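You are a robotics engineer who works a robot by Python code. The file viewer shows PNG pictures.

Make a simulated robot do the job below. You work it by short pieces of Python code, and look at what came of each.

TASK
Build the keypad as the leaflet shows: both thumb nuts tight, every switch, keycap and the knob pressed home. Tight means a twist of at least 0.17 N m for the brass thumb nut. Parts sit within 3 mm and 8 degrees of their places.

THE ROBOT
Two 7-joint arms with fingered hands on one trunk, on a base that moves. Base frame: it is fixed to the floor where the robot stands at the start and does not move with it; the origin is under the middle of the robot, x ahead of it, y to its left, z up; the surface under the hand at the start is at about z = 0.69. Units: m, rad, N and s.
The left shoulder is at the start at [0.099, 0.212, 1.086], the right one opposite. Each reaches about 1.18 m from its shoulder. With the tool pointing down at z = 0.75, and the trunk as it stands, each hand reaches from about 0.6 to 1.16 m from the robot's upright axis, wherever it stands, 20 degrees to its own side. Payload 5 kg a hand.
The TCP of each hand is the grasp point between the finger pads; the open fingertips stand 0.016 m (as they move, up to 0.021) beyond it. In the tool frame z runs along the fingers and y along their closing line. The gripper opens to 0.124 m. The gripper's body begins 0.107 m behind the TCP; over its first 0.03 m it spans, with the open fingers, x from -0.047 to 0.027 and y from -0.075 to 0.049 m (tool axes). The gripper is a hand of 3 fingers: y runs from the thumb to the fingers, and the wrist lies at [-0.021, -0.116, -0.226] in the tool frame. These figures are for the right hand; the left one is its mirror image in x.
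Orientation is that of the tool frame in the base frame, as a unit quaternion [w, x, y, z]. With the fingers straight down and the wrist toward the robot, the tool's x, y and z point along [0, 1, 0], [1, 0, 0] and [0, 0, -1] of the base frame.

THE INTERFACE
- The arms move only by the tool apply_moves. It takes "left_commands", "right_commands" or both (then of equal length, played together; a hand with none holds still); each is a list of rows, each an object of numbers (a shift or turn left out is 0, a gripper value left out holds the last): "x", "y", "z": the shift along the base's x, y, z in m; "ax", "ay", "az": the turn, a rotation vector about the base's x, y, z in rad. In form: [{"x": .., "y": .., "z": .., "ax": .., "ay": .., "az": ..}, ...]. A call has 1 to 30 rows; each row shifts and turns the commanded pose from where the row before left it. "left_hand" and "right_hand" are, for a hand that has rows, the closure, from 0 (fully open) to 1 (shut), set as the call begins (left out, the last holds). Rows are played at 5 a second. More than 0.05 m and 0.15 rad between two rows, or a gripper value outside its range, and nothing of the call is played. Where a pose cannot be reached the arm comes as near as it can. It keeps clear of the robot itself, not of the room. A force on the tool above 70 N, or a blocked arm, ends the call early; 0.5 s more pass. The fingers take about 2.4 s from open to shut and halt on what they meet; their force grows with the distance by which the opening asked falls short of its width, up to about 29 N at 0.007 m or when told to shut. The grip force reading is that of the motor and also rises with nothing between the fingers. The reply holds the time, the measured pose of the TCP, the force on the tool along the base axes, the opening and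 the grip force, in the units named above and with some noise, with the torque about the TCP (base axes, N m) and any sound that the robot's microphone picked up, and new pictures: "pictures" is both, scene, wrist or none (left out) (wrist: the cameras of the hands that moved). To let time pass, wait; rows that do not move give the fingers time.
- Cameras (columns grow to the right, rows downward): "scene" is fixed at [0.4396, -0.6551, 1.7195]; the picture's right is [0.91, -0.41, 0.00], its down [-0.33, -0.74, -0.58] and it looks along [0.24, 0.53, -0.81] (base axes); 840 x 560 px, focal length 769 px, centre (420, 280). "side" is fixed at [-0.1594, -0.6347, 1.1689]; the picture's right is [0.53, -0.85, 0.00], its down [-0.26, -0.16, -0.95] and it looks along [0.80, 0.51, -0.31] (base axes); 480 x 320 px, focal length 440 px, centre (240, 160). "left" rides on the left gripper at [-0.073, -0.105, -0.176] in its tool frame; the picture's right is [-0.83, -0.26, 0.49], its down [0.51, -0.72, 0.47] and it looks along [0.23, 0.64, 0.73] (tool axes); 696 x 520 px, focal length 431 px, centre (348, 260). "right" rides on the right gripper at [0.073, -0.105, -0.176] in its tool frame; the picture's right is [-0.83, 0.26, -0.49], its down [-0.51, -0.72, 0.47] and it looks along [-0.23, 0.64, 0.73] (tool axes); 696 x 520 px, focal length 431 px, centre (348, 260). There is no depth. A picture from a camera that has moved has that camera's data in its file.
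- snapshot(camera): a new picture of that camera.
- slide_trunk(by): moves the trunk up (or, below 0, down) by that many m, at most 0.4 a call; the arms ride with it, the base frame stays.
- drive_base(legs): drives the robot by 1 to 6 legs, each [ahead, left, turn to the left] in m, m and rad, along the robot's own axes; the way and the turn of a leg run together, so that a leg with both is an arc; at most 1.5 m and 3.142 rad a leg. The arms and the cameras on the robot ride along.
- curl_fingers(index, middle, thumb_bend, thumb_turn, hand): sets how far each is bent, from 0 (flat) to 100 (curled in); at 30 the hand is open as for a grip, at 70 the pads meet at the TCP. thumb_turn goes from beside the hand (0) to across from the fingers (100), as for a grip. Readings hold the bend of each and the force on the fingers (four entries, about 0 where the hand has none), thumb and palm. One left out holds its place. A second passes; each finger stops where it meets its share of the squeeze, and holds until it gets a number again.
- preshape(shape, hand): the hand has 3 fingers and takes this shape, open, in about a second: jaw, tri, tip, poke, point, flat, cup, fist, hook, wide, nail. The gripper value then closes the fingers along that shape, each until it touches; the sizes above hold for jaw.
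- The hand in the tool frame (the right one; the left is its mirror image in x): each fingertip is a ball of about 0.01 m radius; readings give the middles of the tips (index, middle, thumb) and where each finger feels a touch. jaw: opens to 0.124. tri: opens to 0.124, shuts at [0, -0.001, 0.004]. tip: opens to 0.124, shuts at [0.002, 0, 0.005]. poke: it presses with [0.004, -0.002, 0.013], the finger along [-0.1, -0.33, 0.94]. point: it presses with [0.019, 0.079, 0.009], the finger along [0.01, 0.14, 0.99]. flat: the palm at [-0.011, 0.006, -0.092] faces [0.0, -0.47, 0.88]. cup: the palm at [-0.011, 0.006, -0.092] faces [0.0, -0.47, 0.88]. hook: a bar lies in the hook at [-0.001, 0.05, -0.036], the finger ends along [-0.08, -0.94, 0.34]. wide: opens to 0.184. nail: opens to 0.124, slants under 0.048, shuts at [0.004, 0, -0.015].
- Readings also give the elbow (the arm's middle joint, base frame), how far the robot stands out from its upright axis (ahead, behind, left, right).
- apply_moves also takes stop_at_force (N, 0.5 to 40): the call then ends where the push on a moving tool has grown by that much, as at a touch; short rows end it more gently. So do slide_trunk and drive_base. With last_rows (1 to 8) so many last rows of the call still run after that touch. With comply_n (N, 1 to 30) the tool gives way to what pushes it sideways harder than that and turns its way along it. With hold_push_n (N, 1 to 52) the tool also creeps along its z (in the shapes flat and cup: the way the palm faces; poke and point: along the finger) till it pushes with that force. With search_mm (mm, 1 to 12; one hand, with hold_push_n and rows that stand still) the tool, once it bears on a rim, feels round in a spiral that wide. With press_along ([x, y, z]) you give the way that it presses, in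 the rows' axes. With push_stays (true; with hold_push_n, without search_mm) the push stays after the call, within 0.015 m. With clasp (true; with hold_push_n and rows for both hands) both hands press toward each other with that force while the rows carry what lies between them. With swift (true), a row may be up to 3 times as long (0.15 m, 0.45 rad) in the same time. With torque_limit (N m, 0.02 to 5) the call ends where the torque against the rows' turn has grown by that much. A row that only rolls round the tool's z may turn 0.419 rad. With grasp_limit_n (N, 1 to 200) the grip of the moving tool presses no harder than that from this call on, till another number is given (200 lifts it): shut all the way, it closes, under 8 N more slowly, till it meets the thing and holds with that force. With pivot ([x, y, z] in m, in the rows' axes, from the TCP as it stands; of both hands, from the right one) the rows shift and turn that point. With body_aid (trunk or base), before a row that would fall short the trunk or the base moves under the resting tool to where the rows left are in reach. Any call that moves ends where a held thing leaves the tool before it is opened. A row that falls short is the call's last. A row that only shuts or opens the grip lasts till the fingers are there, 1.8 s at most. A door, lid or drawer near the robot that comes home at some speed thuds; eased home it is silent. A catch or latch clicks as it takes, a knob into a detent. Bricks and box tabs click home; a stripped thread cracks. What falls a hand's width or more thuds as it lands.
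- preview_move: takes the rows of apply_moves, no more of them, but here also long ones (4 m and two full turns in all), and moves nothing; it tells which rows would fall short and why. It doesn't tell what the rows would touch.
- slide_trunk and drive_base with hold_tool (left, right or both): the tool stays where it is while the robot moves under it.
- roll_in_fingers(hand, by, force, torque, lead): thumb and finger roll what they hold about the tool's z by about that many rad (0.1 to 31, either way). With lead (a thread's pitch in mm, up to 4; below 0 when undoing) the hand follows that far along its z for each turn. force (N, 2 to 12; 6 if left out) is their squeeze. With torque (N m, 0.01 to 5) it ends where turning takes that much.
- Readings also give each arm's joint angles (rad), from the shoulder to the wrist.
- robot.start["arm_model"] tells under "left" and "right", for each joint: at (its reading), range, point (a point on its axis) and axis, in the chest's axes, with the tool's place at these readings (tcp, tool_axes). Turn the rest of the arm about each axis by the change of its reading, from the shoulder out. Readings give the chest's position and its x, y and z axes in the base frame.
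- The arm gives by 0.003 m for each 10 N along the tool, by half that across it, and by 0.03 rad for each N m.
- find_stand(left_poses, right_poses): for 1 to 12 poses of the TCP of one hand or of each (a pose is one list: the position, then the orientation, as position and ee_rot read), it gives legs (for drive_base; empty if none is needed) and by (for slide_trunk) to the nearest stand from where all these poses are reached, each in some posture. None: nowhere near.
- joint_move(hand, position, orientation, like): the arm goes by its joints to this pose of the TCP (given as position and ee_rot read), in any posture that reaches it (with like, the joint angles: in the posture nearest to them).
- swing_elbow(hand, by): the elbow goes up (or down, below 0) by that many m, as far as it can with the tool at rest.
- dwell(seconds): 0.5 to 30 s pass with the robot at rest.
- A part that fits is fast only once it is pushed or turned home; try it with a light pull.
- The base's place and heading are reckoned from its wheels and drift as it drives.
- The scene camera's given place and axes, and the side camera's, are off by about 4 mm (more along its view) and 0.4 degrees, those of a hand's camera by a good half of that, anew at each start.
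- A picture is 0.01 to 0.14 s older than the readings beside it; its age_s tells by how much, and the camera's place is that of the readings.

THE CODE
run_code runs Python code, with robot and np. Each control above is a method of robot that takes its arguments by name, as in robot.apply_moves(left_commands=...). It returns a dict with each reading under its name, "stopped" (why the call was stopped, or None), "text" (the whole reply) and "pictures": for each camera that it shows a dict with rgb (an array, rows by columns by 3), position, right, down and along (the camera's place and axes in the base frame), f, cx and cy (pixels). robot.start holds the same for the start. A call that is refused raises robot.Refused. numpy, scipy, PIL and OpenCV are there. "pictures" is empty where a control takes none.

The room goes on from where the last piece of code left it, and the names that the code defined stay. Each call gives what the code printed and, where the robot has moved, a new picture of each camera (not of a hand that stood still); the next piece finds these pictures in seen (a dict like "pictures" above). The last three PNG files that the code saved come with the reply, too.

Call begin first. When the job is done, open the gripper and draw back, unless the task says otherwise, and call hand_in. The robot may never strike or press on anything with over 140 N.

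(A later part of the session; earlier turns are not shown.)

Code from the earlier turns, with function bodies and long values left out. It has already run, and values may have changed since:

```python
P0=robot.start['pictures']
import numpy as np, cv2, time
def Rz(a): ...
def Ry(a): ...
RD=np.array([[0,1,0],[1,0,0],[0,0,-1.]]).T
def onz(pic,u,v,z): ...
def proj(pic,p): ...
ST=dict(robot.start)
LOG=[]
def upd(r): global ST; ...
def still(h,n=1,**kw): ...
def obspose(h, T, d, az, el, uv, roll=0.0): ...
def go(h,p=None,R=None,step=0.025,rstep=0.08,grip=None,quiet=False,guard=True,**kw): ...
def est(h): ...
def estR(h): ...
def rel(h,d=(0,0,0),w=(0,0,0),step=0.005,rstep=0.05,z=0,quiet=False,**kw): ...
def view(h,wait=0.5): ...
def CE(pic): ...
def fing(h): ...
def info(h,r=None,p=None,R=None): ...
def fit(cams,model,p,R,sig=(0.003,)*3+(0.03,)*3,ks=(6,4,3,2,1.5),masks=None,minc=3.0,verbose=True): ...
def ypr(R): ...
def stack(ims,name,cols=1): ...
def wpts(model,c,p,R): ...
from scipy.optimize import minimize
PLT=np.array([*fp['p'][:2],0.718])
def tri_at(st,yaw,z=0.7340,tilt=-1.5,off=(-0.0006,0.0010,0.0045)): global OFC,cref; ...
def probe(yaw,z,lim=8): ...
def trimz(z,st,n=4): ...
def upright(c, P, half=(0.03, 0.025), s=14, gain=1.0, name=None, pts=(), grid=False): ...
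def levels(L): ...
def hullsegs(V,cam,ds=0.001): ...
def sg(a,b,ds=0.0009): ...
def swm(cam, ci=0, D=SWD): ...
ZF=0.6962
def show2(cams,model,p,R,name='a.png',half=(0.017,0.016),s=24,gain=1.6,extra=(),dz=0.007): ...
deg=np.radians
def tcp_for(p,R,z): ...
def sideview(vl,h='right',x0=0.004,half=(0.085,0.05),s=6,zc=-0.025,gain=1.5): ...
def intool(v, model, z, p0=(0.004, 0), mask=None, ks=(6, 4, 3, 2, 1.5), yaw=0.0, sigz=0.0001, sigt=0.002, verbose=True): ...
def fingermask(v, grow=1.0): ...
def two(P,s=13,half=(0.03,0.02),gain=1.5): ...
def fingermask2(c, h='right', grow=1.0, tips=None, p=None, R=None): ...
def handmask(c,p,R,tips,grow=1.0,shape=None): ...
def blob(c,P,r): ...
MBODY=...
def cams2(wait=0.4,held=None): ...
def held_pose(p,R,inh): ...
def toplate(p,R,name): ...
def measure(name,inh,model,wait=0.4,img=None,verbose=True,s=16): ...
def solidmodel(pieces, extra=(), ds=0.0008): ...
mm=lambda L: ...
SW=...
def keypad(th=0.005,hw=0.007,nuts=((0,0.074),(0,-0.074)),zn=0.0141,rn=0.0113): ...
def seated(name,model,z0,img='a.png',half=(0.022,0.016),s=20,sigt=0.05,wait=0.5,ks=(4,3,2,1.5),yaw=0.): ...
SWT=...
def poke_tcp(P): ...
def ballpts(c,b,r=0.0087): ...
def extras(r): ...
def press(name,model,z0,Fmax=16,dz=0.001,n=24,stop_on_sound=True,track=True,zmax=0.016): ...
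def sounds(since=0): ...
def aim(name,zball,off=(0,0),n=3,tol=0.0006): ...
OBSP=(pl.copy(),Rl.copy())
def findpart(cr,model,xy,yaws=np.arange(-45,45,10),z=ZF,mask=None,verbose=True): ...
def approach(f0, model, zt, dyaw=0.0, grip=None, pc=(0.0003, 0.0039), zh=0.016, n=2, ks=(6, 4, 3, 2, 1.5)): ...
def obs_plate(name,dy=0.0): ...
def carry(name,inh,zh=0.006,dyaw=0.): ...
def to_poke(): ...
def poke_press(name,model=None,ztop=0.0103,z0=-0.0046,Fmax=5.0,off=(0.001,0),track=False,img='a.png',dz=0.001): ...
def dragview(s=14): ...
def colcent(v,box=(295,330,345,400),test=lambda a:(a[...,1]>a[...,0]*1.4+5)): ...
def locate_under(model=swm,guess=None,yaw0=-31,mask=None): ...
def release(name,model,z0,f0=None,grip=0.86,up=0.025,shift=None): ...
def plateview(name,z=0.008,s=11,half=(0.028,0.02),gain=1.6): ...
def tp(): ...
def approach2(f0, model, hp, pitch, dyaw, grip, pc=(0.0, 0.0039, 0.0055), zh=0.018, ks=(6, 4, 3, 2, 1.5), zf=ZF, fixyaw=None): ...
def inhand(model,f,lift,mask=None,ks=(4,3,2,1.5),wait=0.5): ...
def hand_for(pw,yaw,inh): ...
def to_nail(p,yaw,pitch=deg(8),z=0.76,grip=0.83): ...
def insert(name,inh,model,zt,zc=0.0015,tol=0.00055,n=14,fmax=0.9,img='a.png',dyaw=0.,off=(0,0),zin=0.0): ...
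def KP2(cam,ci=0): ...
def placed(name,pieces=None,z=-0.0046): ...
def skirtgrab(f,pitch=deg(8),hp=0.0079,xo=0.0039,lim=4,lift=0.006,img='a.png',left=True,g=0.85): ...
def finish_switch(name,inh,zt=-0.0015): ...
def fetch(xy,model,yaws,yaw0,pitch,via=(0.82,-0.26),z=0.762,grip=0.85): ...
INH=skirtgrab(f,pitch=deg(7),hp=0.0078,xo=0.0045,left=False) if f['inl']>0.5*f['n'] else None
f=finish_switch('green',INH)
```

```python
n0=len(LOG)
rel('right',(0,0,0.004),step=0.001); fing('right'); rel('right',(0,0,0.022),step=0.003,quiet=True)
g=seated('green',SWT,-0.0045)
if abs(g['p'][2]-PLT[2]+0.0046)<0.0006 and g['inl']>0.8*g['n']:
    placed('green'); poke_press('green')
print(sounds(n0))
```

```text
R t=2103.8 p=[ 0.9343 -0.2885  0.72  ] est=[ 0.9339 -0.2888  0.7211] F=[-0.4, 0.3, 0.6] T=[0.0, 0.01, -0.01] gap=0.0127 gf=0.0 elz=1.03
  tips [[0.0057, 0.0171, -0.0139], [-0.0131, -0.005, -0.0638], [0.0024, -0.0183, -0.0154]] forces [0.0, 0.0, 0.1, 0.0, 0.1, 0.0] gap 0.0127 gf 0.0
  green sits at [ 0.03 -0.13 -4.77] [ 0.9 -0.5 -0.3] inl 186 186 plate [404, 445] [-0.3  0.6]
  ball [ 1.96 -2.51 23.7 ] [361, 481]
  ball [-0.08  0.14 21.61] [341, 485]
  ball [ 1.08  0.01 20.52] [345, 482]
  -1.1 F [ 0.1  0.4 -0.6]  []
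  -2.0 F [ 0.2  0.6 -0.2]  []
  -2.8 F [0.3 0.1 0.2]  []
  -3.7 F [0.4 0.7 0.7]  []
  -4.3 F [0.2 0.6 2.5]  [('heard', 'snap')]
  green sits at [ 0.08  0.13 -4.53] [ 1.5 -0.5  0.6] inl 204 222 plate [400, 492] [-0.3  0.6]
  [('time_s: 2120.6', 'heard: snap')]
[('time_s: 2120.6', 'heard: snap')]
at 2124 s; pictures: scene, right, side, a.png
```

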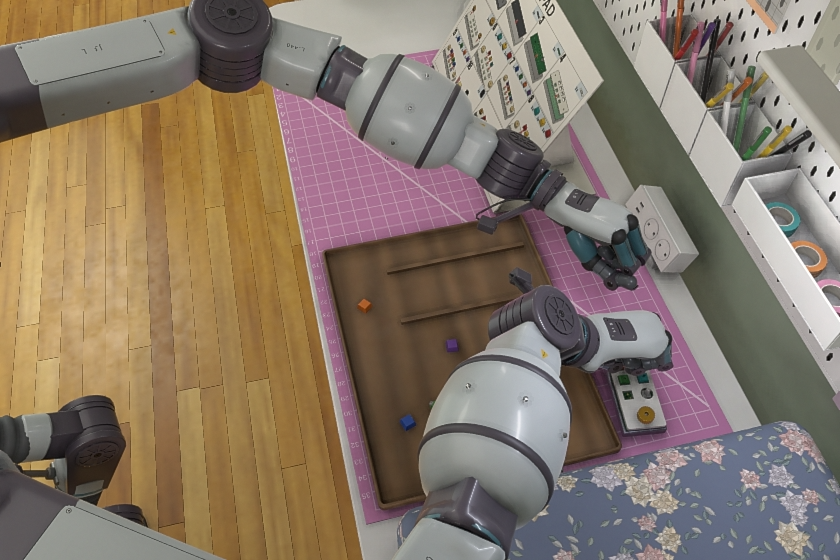

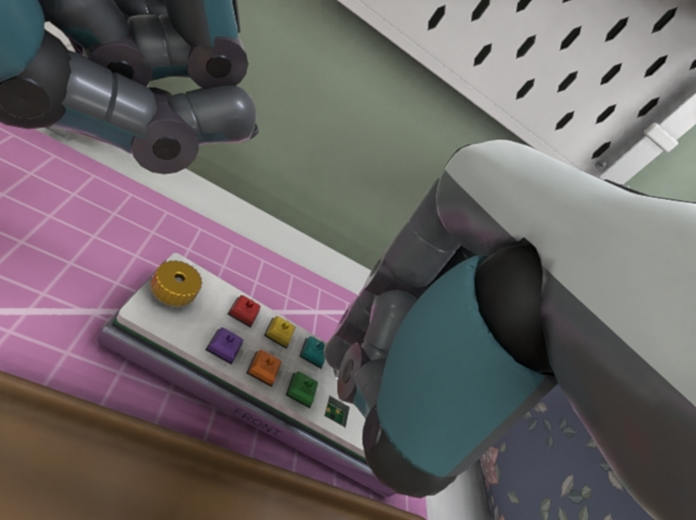

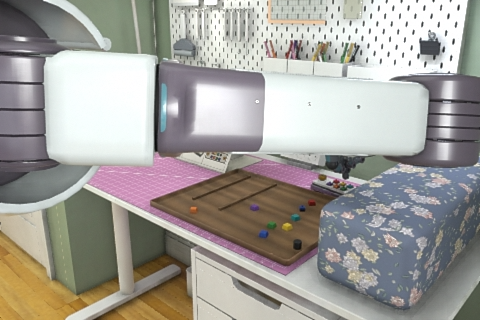

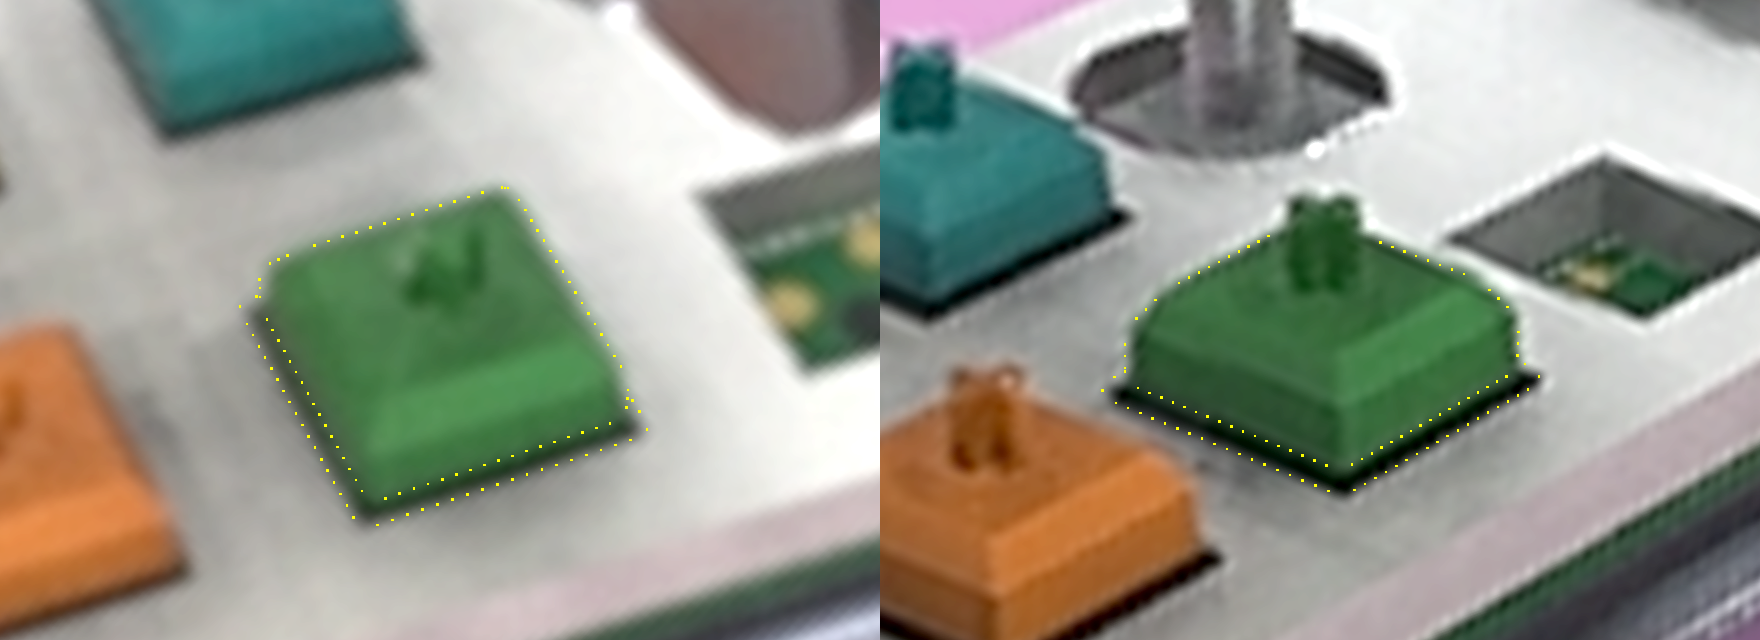

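```python
f=fetch((0.793,-0.226),swm,[26,32,38],deg(27),deg(9),via=(0.84,-0.28))
INH=skirtgrab(f,pitch=deg(8.5),hp=0.0078,xo=0.0048,left=False) if f['inl']>0.5*f['n'] else None
```

```text
R t=2133.5 p=[ 0.7944 -0.2317  0.7635] est=[ 0.7941 -0.2316  0.7628] F=[0.5, 0.9, 0.6] T=[0.02, -0.02, -0.01] gap=0.0198 gf=0.1 elz=1.07
  part [ 0.7925 -0.2259  0.6962] yaw 30.8 inl 69 90
  part [ 0.7936 -0.2255  0.6962] yaw 30.5 inl 49 59
  part [ 0.7917 -0.2261  0.6962] yaw 30.4 inl 47 53
R t=2139.4 p=[ 0.7934 -0.229   0.6999] est=[ 0.7946 -0.2297  0.6989] F=[-0.5, -0.4, 0.7] T=[-0.03, 0.01, 0.05] gap=0.0198 gf=0.0 elz=1.04
R t=2143.6 p=[ 0.7933 -0.2292  0.7004] est=[ 0.7944 -0.2296  0.6992] F=[-0.1, -0.3, 0.3] T=[-0.01, -0.02, 0.01] gap=0.0067 gf=4.7 elz=1.04 |left_mean force: [0.09, -0.03, 0.04] |right_mean force: [-0.01, 0.13, 0.85] |right_touch: [[-0.0004, 0.0056, -0.0061], None, [0.0008, -0.0079, -0.0055]]
  tips [[0.0058, 0.0132, -0.0139], [-0.0134, -0.0035, -0.0661], [0.0025, -0.0155, -0.015]] forces [4.3, 0.0, 0.0, 0.0, 4.6, 0.0] gap 0.0067 gf 4.7
  tips [[0.0058, 0.0132, -0.0139], [-0.0134, -0.0035, -0.0661], [0.0025, -0.0155, -0.015]] forces [4.0, 0.0, 0.1, 0.0, 4.0, 0.0] gap 0.0065 gf 4.1
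  in hand [-2.2  4.  -2.5] yaw 4.2 tilt [ 0.1 -1. ] inl 42 46
at 2145 s; pictures: scene, right, side, a.png
```

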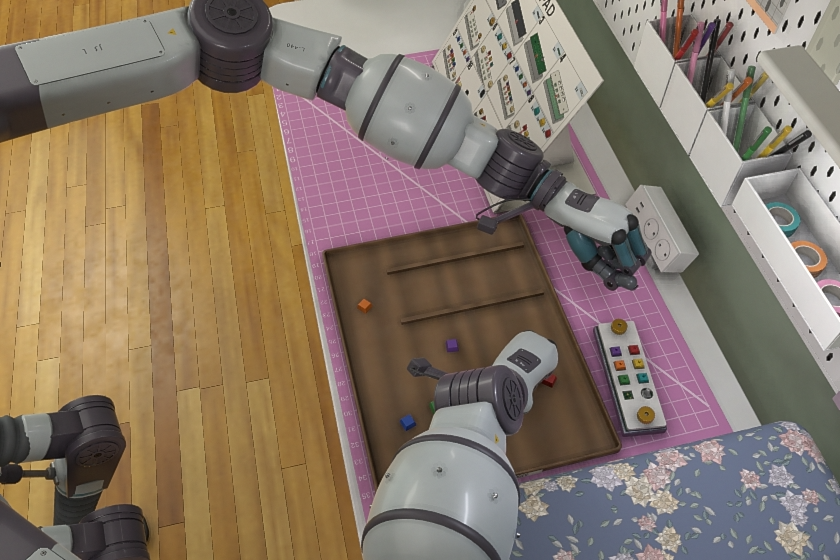

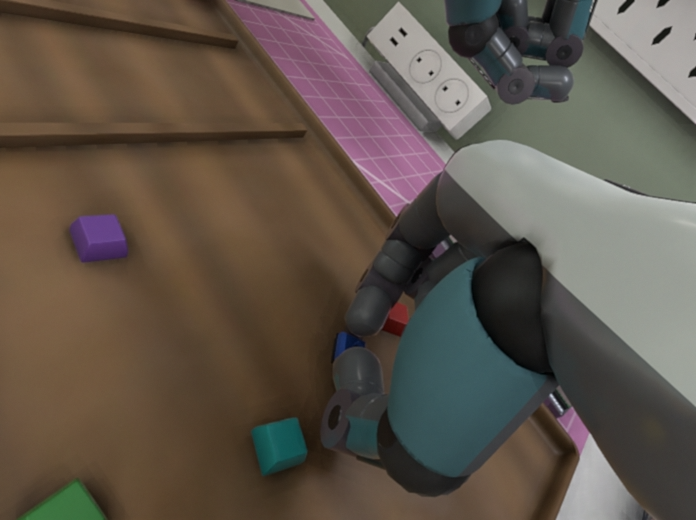

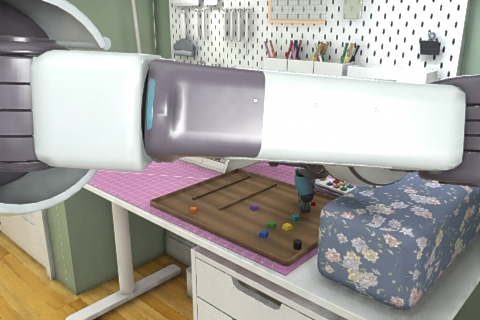

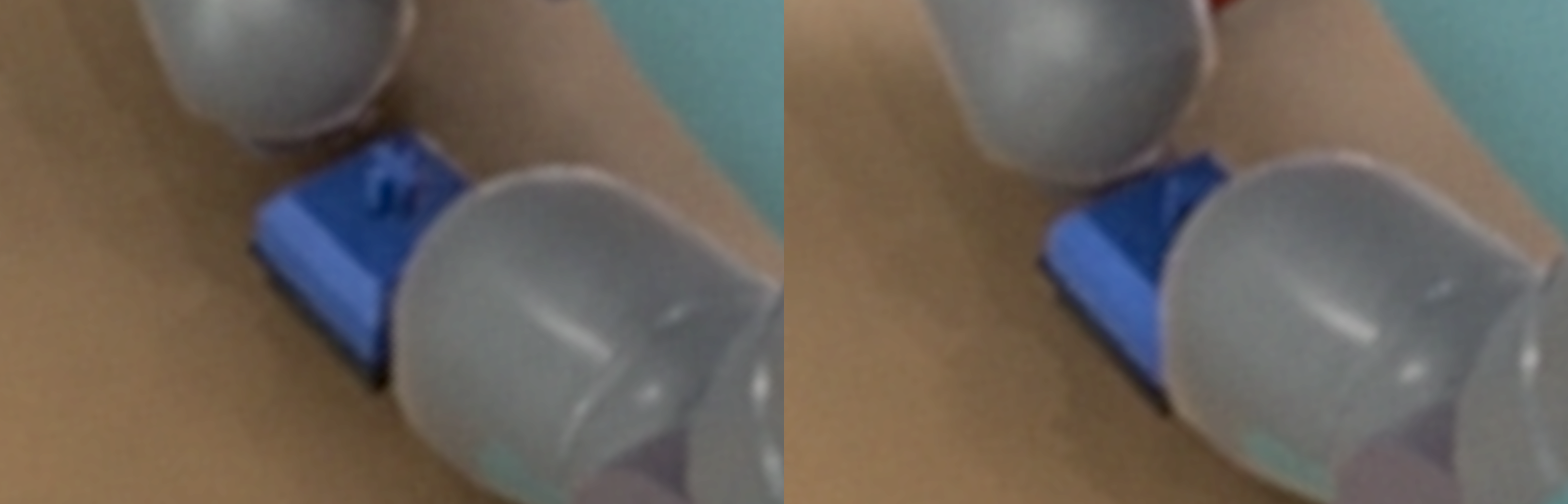

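```python
n0=len(LOG); INH['pitch']=deg(13.5)
rel('right',(0,0,0.03),step=0.005,quiet=True)
carry('blue',INH,zh=0.009,dyaw=deg(-3))
f=insert('blue',INH,SW,-0.0006,zc=0.0025,dyaw=deg(-3),zin=0.0005); fing('right'); print(sounds(n0))
```

```text
R t=2156.5 p=[ 0.9257 -0.3115  0.7296] est=[ 0.9263 -0.3119  0.7298] F=[-0.7, 0.4, -0.2] T=[0.0, -0.03, 0.0] gap=0.0059 gf=4.2 elz=1.03 eR=[-0.003, -0.001, -0.004] |right_touch: [[-0.0008, 0.0065, -0.0056], None, [-0.0027, -0.0084, -0.0046]]
  seen [-0.25  0.2   7.75] [-4.4 -4.8 -0.4] inl 111 141 F [-0.  0.  0.]
  seen [ 0.86 -1.21  6.87] [-2.9 -5.6 -0.9] inl 118 139 F [-0.7 -0.3  0.2]
  seen [-0.    0.01  5.95] [-3.3 -5.4 -1. ] inl 112 137 F [-0.1 -0.  -0.4]
  seen [ 0.03 -0.04  4.68] [-3.3 -5.4 -1.5] inl 111 136 F [-0.   0.2 -0. ]
  seen [ 0.08 -0.01  2.69] [-3.4 -5.2 -1.9] inl 100 140 F [ 0.  -0.3  0.1]
   hand [-0.87  0.03  2.49] F [ 0.6  0.2 -0.2] 0.0054 3.7 3.6
   hand [-0.88  0.11  2.54] F [-0.4 -0.4 -0.1] 0.0054 4.2 4.1
   hand [0.08 0.1  2.58] F [-0.4  0.1 -0.2] 0.0054 4.2 4.0
   hand [0.06 0.13 0.5 ] F [-0.1  0.1  0.3] 0.0054 4.2 4.1
   hand [ 0.03  0.13 -0.49] F [ 0.3  0.2 -0.1] 0.0054 4.2 4.2
  insert ends: down
  tips [[0.006, 0.0126, -0.0144], [-0.0134, -0.0035, -0.0661], [0.0034, -0.0156, -0.0166]] forces [4.2, 0.0, 0.0, 0.1, 4.2, 0.0] gap 0.0054 gf 4.4
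[]
at 2166 s; pictures: scene, right, left, side, a.png
```

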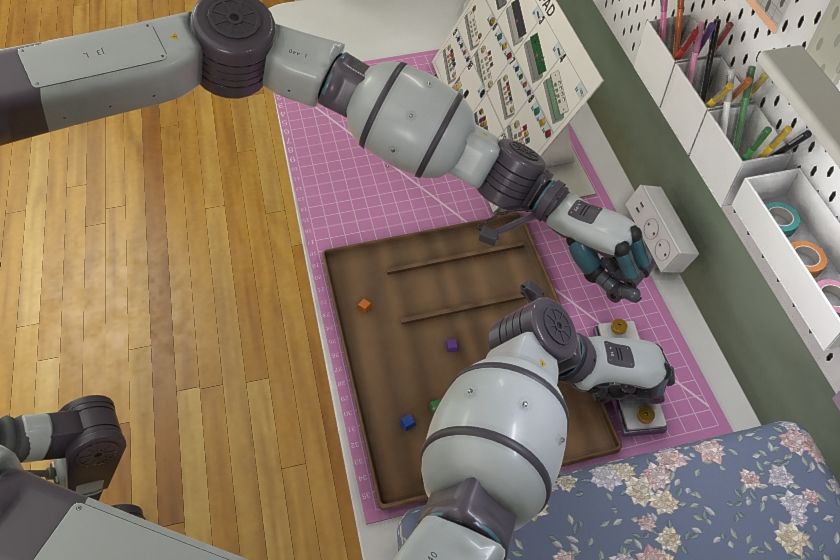

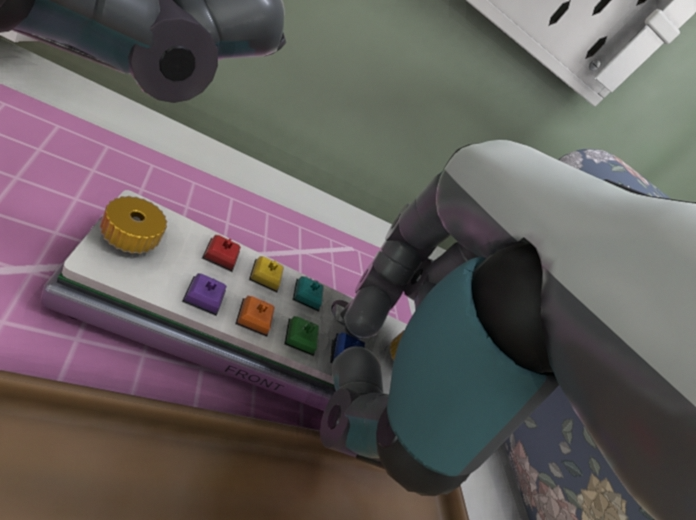

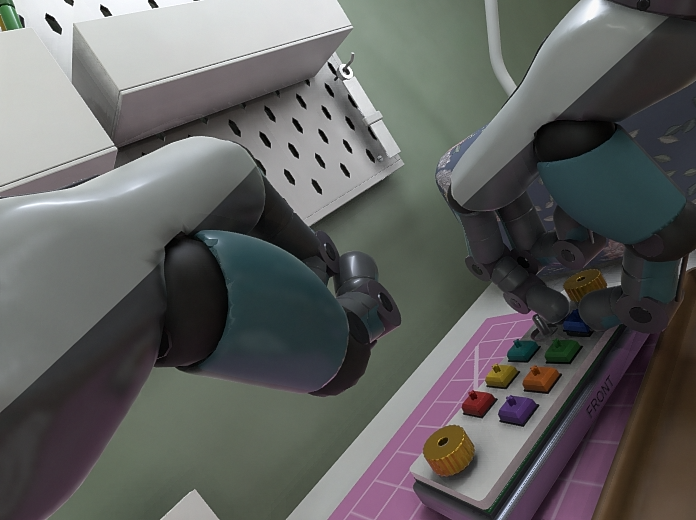

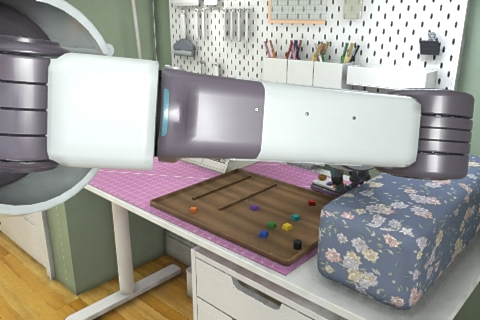

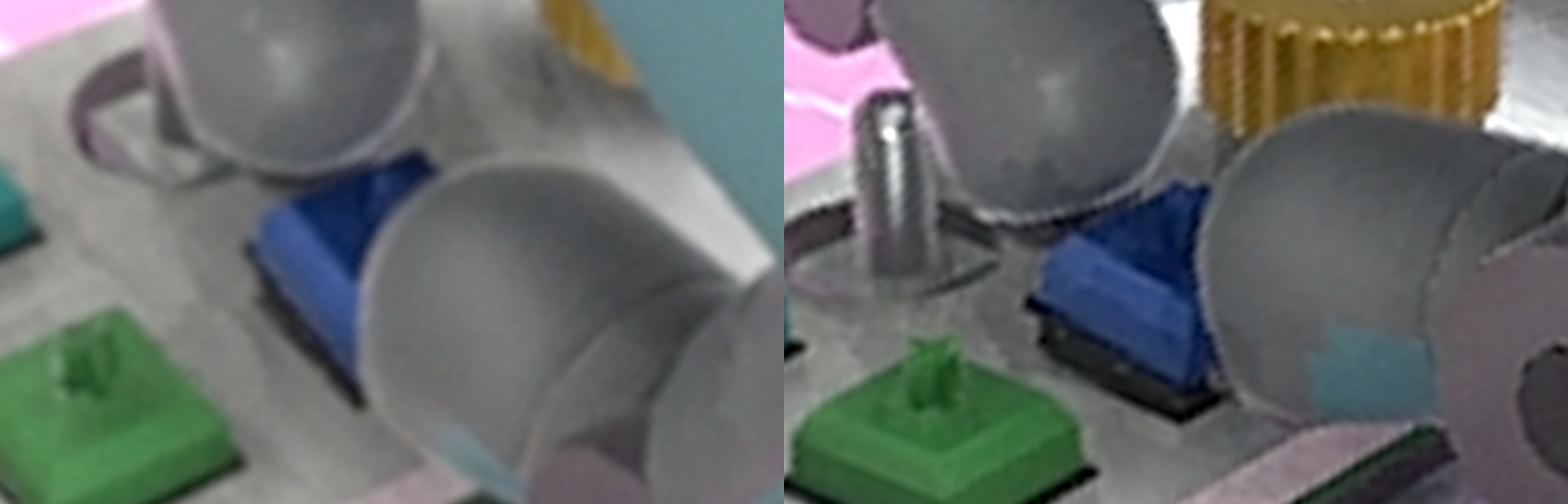

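```python
r=still('right',4,grip=0.915); print(ST['right_finger_gap'],ST['right_mean force'],ST['right_finger forces'],extras(r))
i1=plateview('blue',0.006,14,(0.028,0.018))
rel('right',(0,0,0.004),step=0.001,quiet=True); fing('right'); rel('right',(0,0,0.022),step=0.003,quiet=True)
g=seated('blue',SWT,-0.0045,img=None)
stack(i1+show2(g['cams'],SWT,g['p'],g['R'],name=None,half=(0.028,0.018),s=14,gain=1.5,dz=0.009),'a.png',2)
if abs(g['p'][2]-PLT[2]+0.0046)<0.0006 and g['inl']>0.8*g['n']:
    placed('blue'); poke_press('blue',img='b.png')
print(sounds(n0))
```

```text
0.0117 [0.22, -0.01, 0.08] [0.1, 0.1, 0.1, 0.0, 0.0, 0.0] []
  tips [[0.0061, 0.0167, -0.0146], [-0.0124, -0.0049, -0.0572], [0.003, -0.0167, -0.0169]] forces [0.0, 0.0, 0.1, 0.1, 0.0, 0.1] gap 0.0117 gf 0.0
  blue sits at [-0.01 -0.2  -4.76] [ 0.1 -0.7 -0.3] inl 190 192 plate [511, 489] [-0.5  0.6]
  ball [ 1.38 -1.63 23.94] [469, 543]
  ball [ 0.42 -0.3  20.19] [465, 539]
  ball [ 0.53  0.71 20.2 ] [451, 540]
  -1.1 F [0.1 0.5 0.5]  []
  -2.2 F [-0.   0.5 -0. ]  []
  -3.2 F [0.4 0.4 0.5]  []
  -4.2 F [0.1 0.3 0.7]  []
  -5.0 F [0.3 0.2 1.2]  []
  -5.7 F [-0.3  0.3  1.9]  []
  -6.4 F [-0.   1.   3.3]  [('heard', 'snap')]
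  blue sits at [ 0.15  0.04 -4.64] [ 0.3 -0.4  0.1] inl 207 224 plate [475, 518] [-0.5  0.6]
  [('time_s: 2187.8', 'heard: snap')]
[('time_s: 2187.8', 'heard: snap')]
at 2191 s; pictures: scene, right, side, a.png, b.png
```

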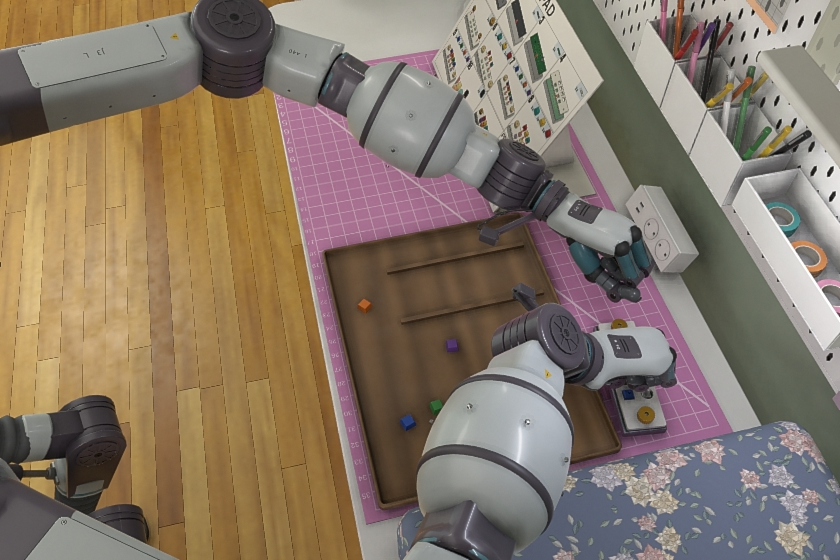

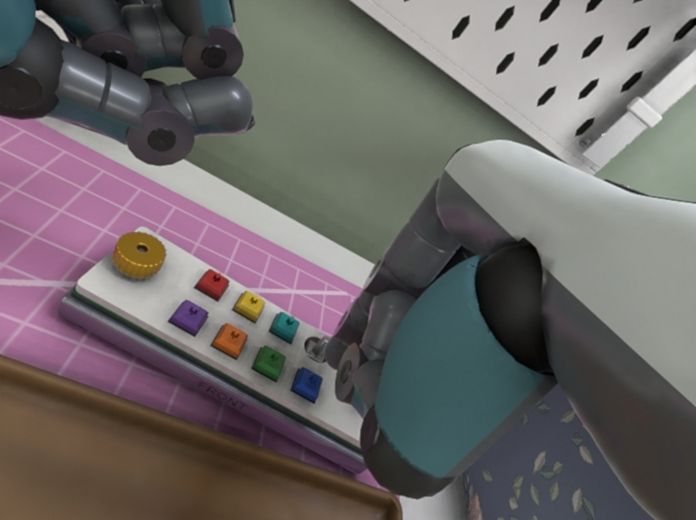

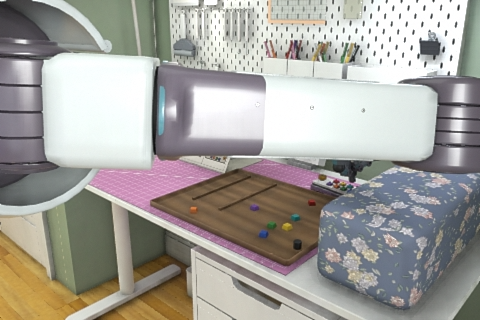

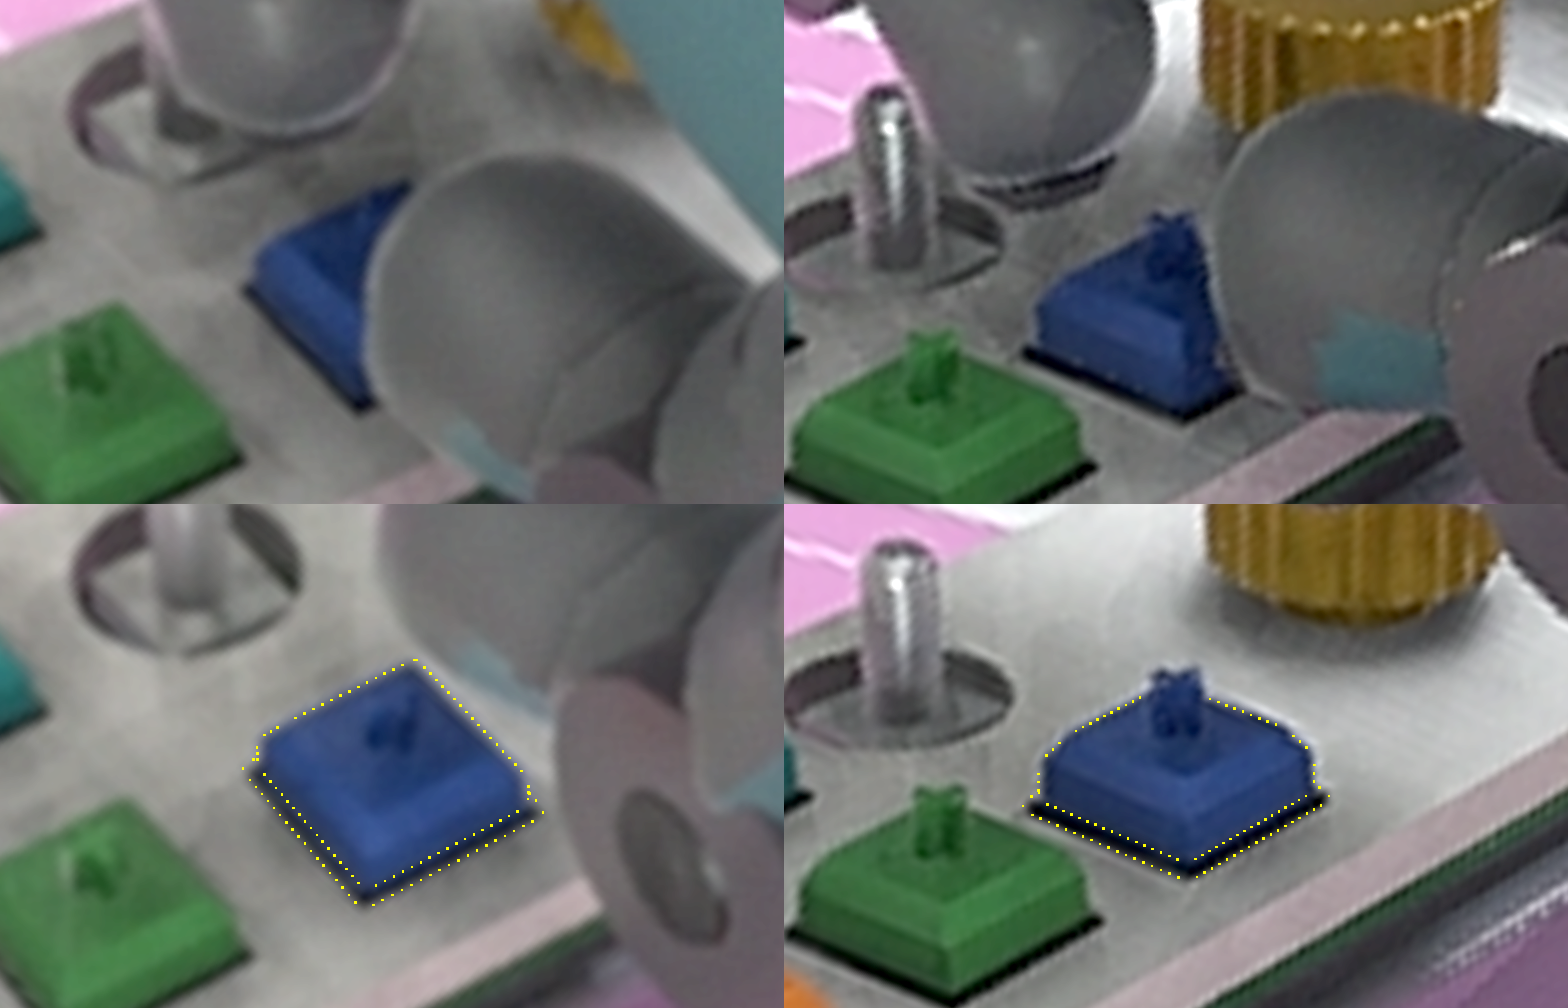

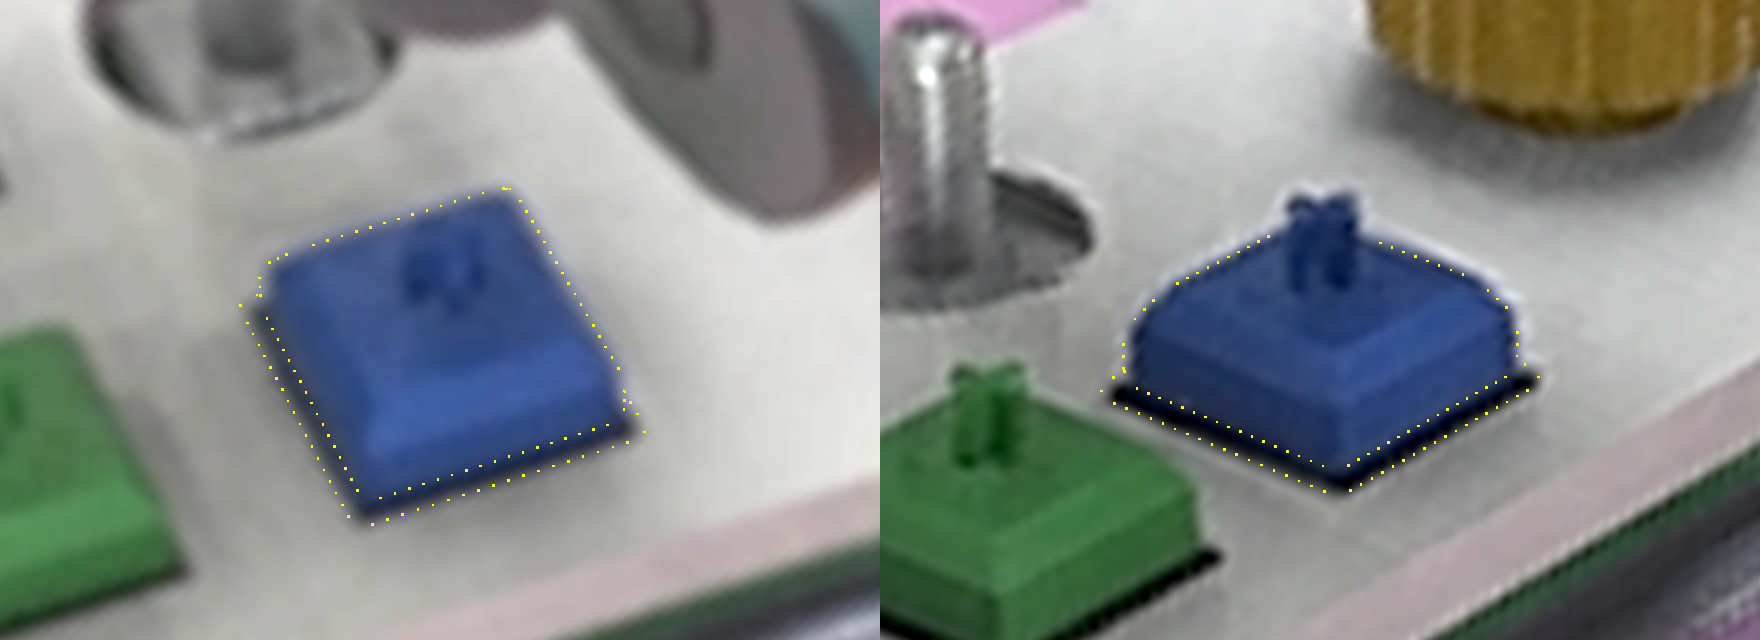

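```python
print(sounds())
go('right',[*est('right')[:2],0.765],estR('right'),step=0.01,quiet=True)
go('left',OBSP[0],OBSP[1],step=0.02,quiet=True)
to_nail((0.845,-0.25),deg(25),deg(4),z=0.765,grip=0.8)
T=np.array([0.841,-0.232,0.702]); po,Ro=obspose('left',T,0.30,deg(-78),deg(22),(570,335))
go('left',po+[0.005,0.012,0],Ro,step=0.015,stop_at_force=3)
go('right',(0.85,-0.25,0.738),estR('right'),step=0.008,stop_at_force=2.5)
vr=view('right'); vl=view('left',0); cr=CE(vr); cl=CE(vl)
stack([upright(c,T,(0.02,0.016),22,1.5)['im'] for c in (cr,cl)],'a.png',2)
```

```text
[('time_s: 1632.4', 'heard: snap'), ('time_s: 1649.7', 'heard: pop'), ('time_s: 1658.5', 'heard: snap'), ('time_s: 1753.7', 'heard: snap'), ('time_s: 1897.9', 'heard: snap'), ('time_s: 1979.1', 'heard: snap'), ('time_s: 2052.2', 'heard: snap'), ('time_s: 2120.6', 'heard: snap'), ('time_s: 2187.8', 'heard: snap')]
yaw,pitch [-72.1922 -48.2533] cam [0.7832 0.0401 0.8144] tcp [ 0.9142 -0.1291  0.7762] wrist [0.859  0.1114 0.8402]
L t=2204.3 p=[ 0.9199 -0.1181  0.7755] est=[ 0.9196 -0.1178  0.7758] F=[-0.6, 0.2, 0.2] T=[0.01, 0.01, 0.03] gap=0.0000 gf=0.0 elz=1.01 eR=[0.002, -0.0, 0.002]
R t=2205.8 p=[ 0.8496 -0.2517  0.7378] est=[ 0.8499 -0.2505  0.7379] F=[-0.1, 0.1, -0.6] T=[0.01, 0.01, 0.02] gap=0.0260 gf=0.1 elz=1.07 eR=[0.002, 0.001, 0.001]
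at 2206 s; pictures: scene, right, left, side, a.png
```

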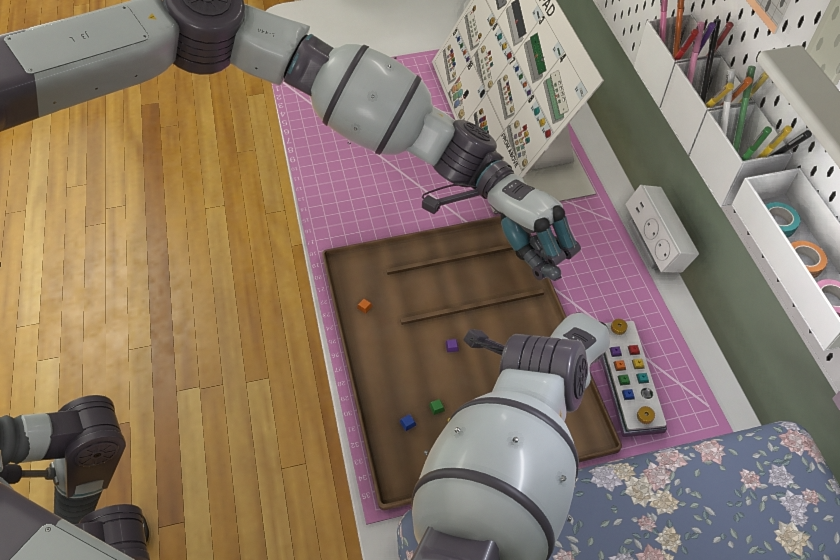

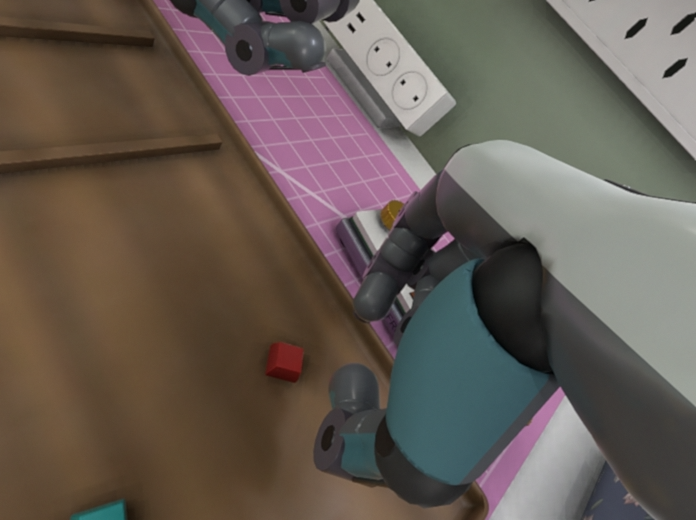

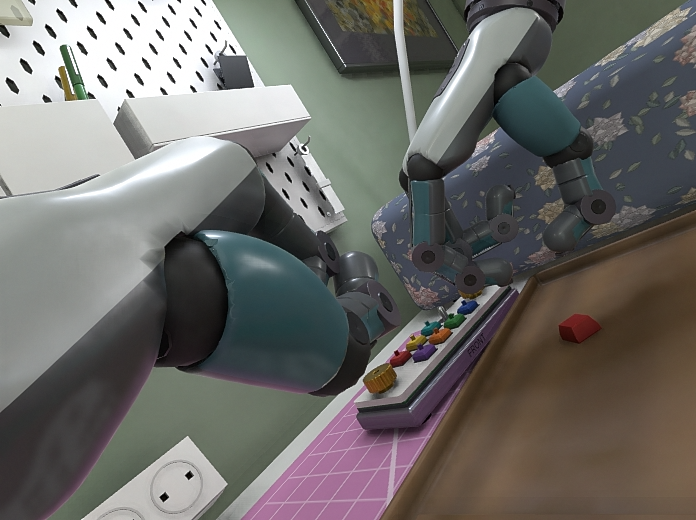

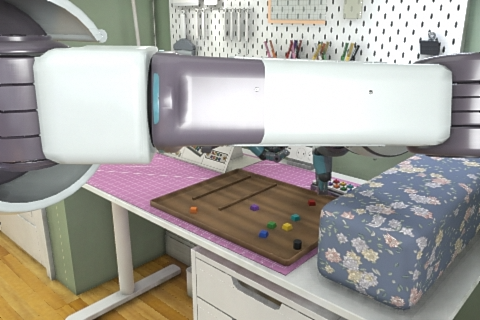

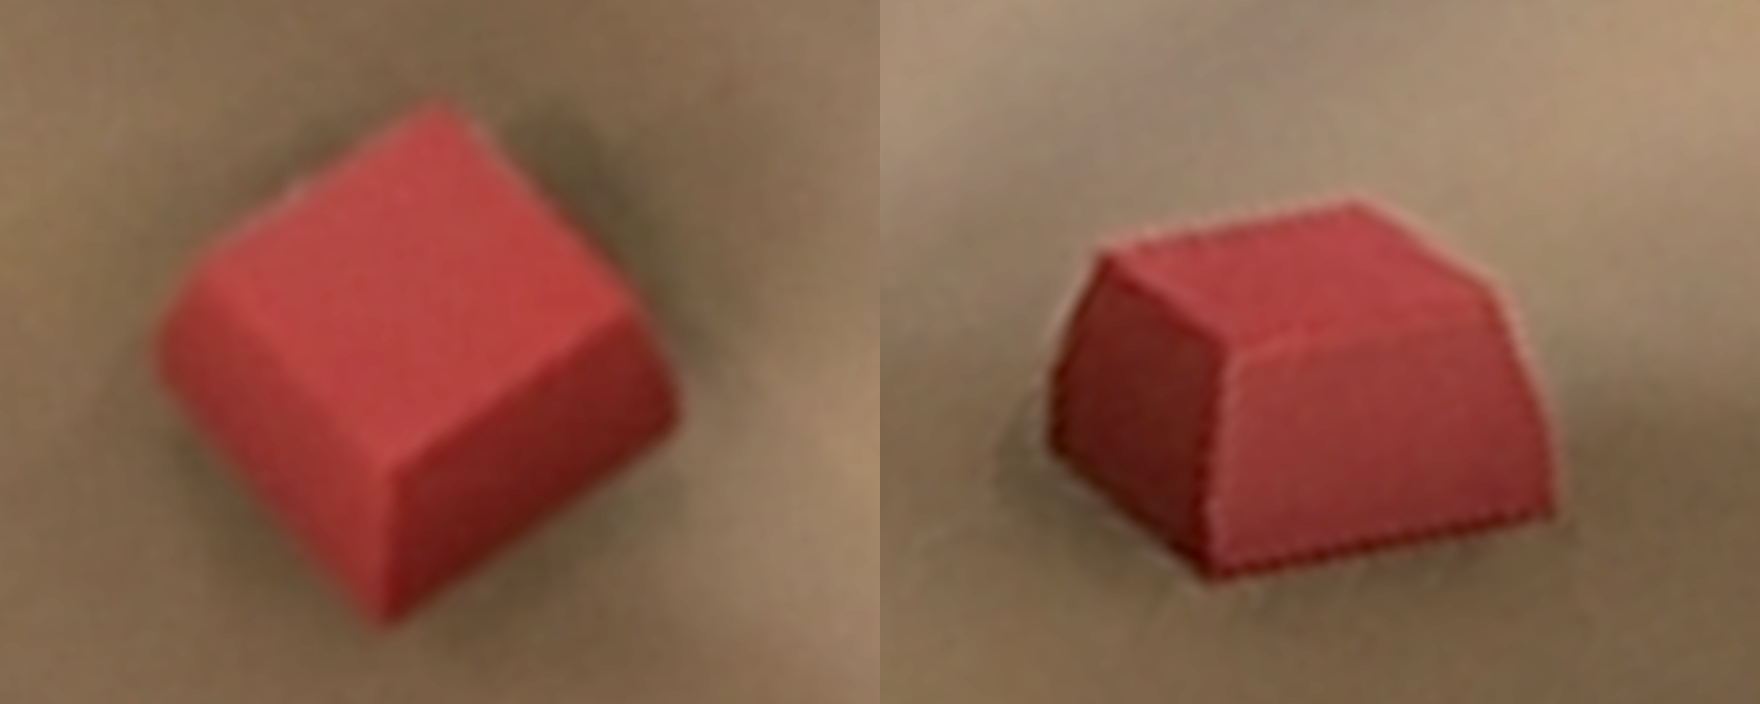

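```python
def capm(wb,hs,wt,ht): return solidmodel([('c',mm([(0,wb),(hs,wb),(ht,wt)]),True)])
def score(x,ret=False):
    m=capm(*x); s=0; fs=[]
    for c,p in zip((cr,cl),P0):
        f=fit([c],m,p,Rz(deg(38)),sig=(0.003,0.003,0.0001,0.002,0.002,0.1),ks=(4,2),verbose=False); fs.append(f)
        _,M,q,n,_=f['data'][0]; r=((proj(c,M[:,:3]@f['R'].T+f['p'])-q)*n).sum(1); s+=np.mean(np.minimum(r**2,0.5))
    return fs if ret else s
P0=[np.array([*onz(cr,285,362,0.701)[:2],ZF]),np.array([*onz(cl,579,329,0.701)[:2],ZF])]; print(P0)
s=minimize(score,[17.6,3.3,13.5,10.5],method='Nelder-Mead',options=dict(maxfev=90,initial_simplex=np.array([17.6,3.3,13.5,10.5])+np.vstack([np.zeros(4),np.eye(4)*0.6]))); print(s.x,s.fun)
fs=score(s.x,True); CAPD=s.x; CAP=capm(*CAPD)
for f in fs: print(f['p'],ypr(f['R']),f['inl'],f['n'])
stack([upright(c,f['p']+[0,0,0.005],(0.02,0.016),22,1.5,pts=[wpts(CAP,c,f['p'],f['R'])])['im'] for c,f in zip((cr,cl),fs)],'a.png',2)
```

```text
[array([ 0.841 , -0.2313,  0.6962]), array([ 0.8407, -0.2269,  0.6962])]
[17.3169  2.8157 14.5875 10.1492] 0.11184164802123861
[ 0.8418 -0.2309  0.6962] [37.5114  0.0031  0.0016] 98 98
[ 0.8417 -0.2299  0.6962] [36.2752 -0.0027  0.0018] 93 98
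at 2206 s; pictures: a.png
```

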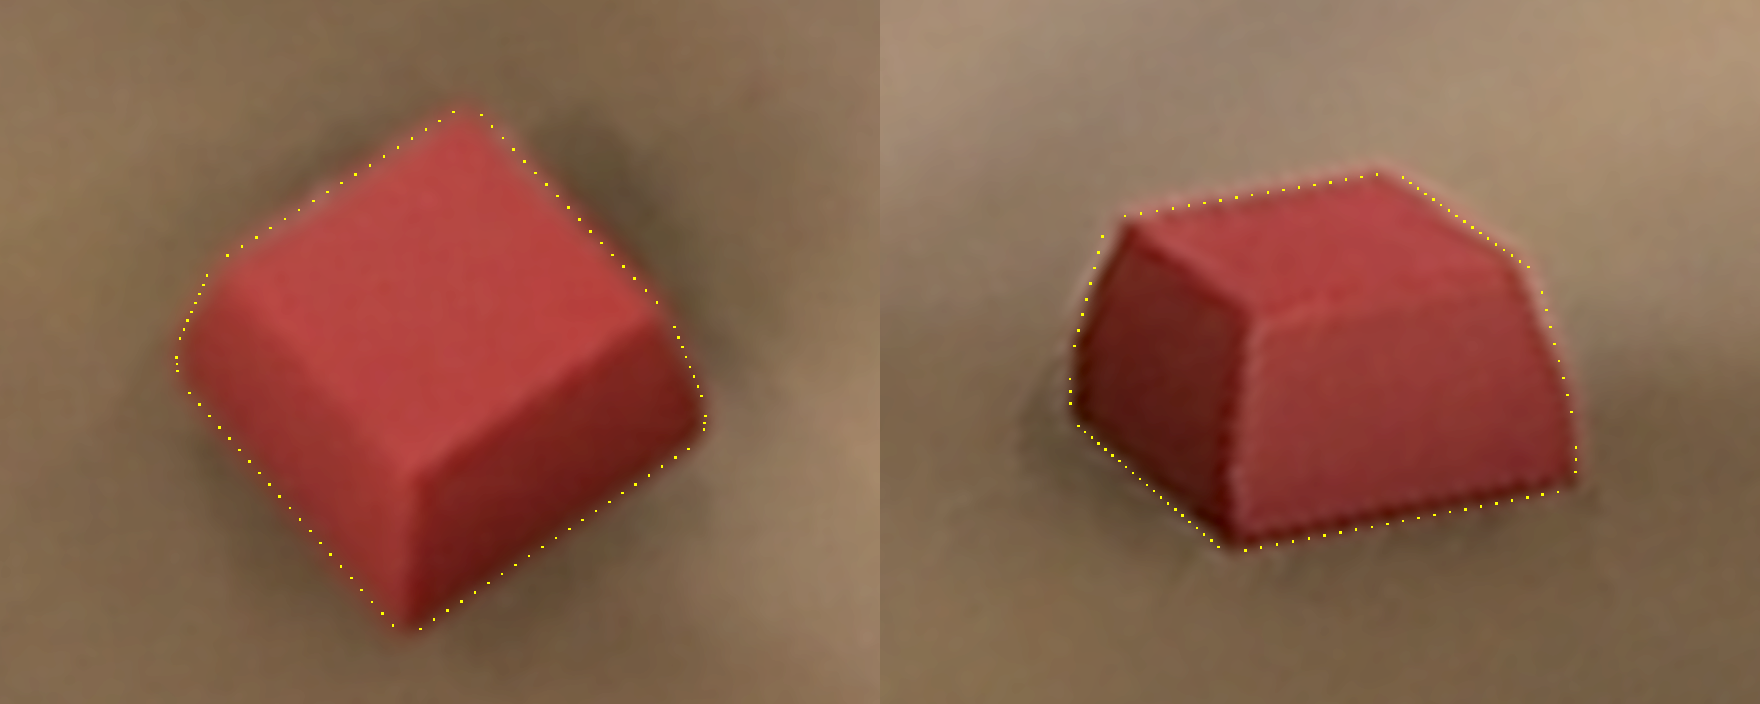

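```python
CAPP=[('d',mm([(0,17.3),(3,17.3),(10.2,14.2)]),True)]
CAP=solidmodel(CAPP); CAPX=solidmodel(CAPP,extra=[(0.0102,0.0140)])
def capgrab(f,pitch=deg(3),hp=0.0070,xo=0.003,lim=4,lift=0.005,img='a.png',left=True,g=0.82,dyaw=deg(-5)):
    f=approach2(f,CAP,hp,pitch,dyaw,g,pc=(-0.0007,xo,0.0055))
    if max(ST['right_finger forces'])>1 or ST['right_wrist_force'][2]>2: print('touching'); fing('right'); return None
    P=f['p']+[0,0,0.007]
    still('right',3,grip=0.87); i1,vr,vl=two(P,s=14,half=(0.028,0.018)); p0=est('right')
    r=still('right',8,grip=1.0,grasp_limit_n=lim); info('right',r); fing('right')
    if min(ST['right_finger forces'][0],ST['right_finger forces'][4])>1.5: rel('right',(0,0,lift),step=0.002,quiet=True); fing('right')
    i2,vr,vl=two(P+[0,0,lift],s=14,half=(0.028,0.018))
    stack(i1+i2 if left else [i1[0],i2[0]],img,2)
    inh=inhand(CAP,f,est('right')[2]-p0[2],wait=0); inh['f']=f; inh['lift']=est('right')[2]-p0[2]; return inh
INH=capgrab(fs[0])
for k in range(3):
    upd(robot.dwell(seconds=2)); vl=view('left',0); cl=CE(vl)
    g=fit([cl],CAP,fs[1]['p']+[0,0,0.005],fs[1]['R'],sig=(0.001,0.001,0.002,0.05,0.05,0.1),masks=[handmask(cl,est('right'),estR('right'),np.array(ST['right_fingertips']),grow=2)]); fing('right')
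```

```text
part [ 0.842  -0.2308  0.6962] yaw 37.7 inl 60 64
  part [ 0.842  -0.2318  0.6962] yaw 38.5 inl 58 61
R t=2211.8 p=[ 0.8448 -0.2357  0.6984] est=[ 0.8446 -0.2342  0.6979] F=[0.4, -0.7, 0.1] T=[0.01, -0.03, 0.0] gap=0.0221 gf=0.1 elz=1.05
R t=2216.0 p=[ 0.8454 -0.2351  0.6979] est=[ 0.8447 -0.2343  0.6979] F=[-0.8, 0.3, 1.2] T=[-0.01, 0.01, 0.01] gap=0.0096 gf=3.9 elz=1.05 |left_mean force: [0.03, 0.1, 0.01] |right_mean force: [0.08, 0.12, 1.18] |right_touch: [[-0.0017, 0.0081, -0.0065], None, [-0.0028, -0.0081, -0.0058]]
  tips [[0.006, 0.0148, -0.0137], [-0.0135, -0.004, -0.067], [0.0032, -0.0147, -0.0167]] forces [3.5, 0.0, 0.0, 0.0, 3.2, 0.0] gap 0.0096 gf 3.9
  tips [[0.006, 0.0148, -0.0137], [-0.0135, -0.004, -0.067], [0.0019, -0.0163, -0.0163]] forces [3.0, 0.1, 0.0, 0.1, 2.9, 0.0] gap 0.0096 gf 3.9
  in hand [-0.9  4.4 -1.6] yaw 6.1 tilt [-0.1 -0.3] inl 57 62
  fit p [ 0.8416 -0.23    0.6998] ypr [38.31 -1.79  0.96] dx [ -0.   -0.1  -1.4  32.2 -14.6  35.7] inl 77/83 med 0.14 sd [ 0.25  0.93  0.37 14.62 21.2  33.59]
  tips [[0.006, 0.0148, -0.0137], [-0.0135, -0.004, -0.067], [0.0024, -0.0158, -0.0167]] forces [3.1, 0.0, 0.1, 0.1, 3.0, 0.1] gap 0.0095 gf 4.4
  fit p [ 0.8416 -0.2301  0.6999] ypr [38.26 -1.49  1.04] dx [-0.1 -0.1 -1.3 30.1 -9.8 34.9] inl 74/83 med 0.15 sd [ 0.26  0.93  0.37 14.17 20.61 30.51]
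  tips [[0.006, 0.0148, -0.0137], [-0.0135, -0.004, -0.067], [0.0024, -0.0158, -0.0167]] forces [2.8, 0.0, 0.0, 0.0, 2.7, 0.1] gap 0.0093 gf 3.9
  fit p [ 0.8417 -0.23    0.7   ] ypr [37.64 -1.35  0.72] dx [ -0.   -0.   -1.2  24.2 -11.3  23.9] inl 70/83 med 0.11 sd [ 0.25  0.92  0.37 14.49 20.13 30.75]
  tips [[0.006, 0.0148, -0.0137], [-0.0135, -0.004, -0.067], [0.0024, -0.0158, -0.0167]] forces [2.7, 0.0, 0.0, 0.0, 2.7, 0.0] gap 0.0093 gf 3.8
at 2223 s; pictures: scene, right, side, a.png
```

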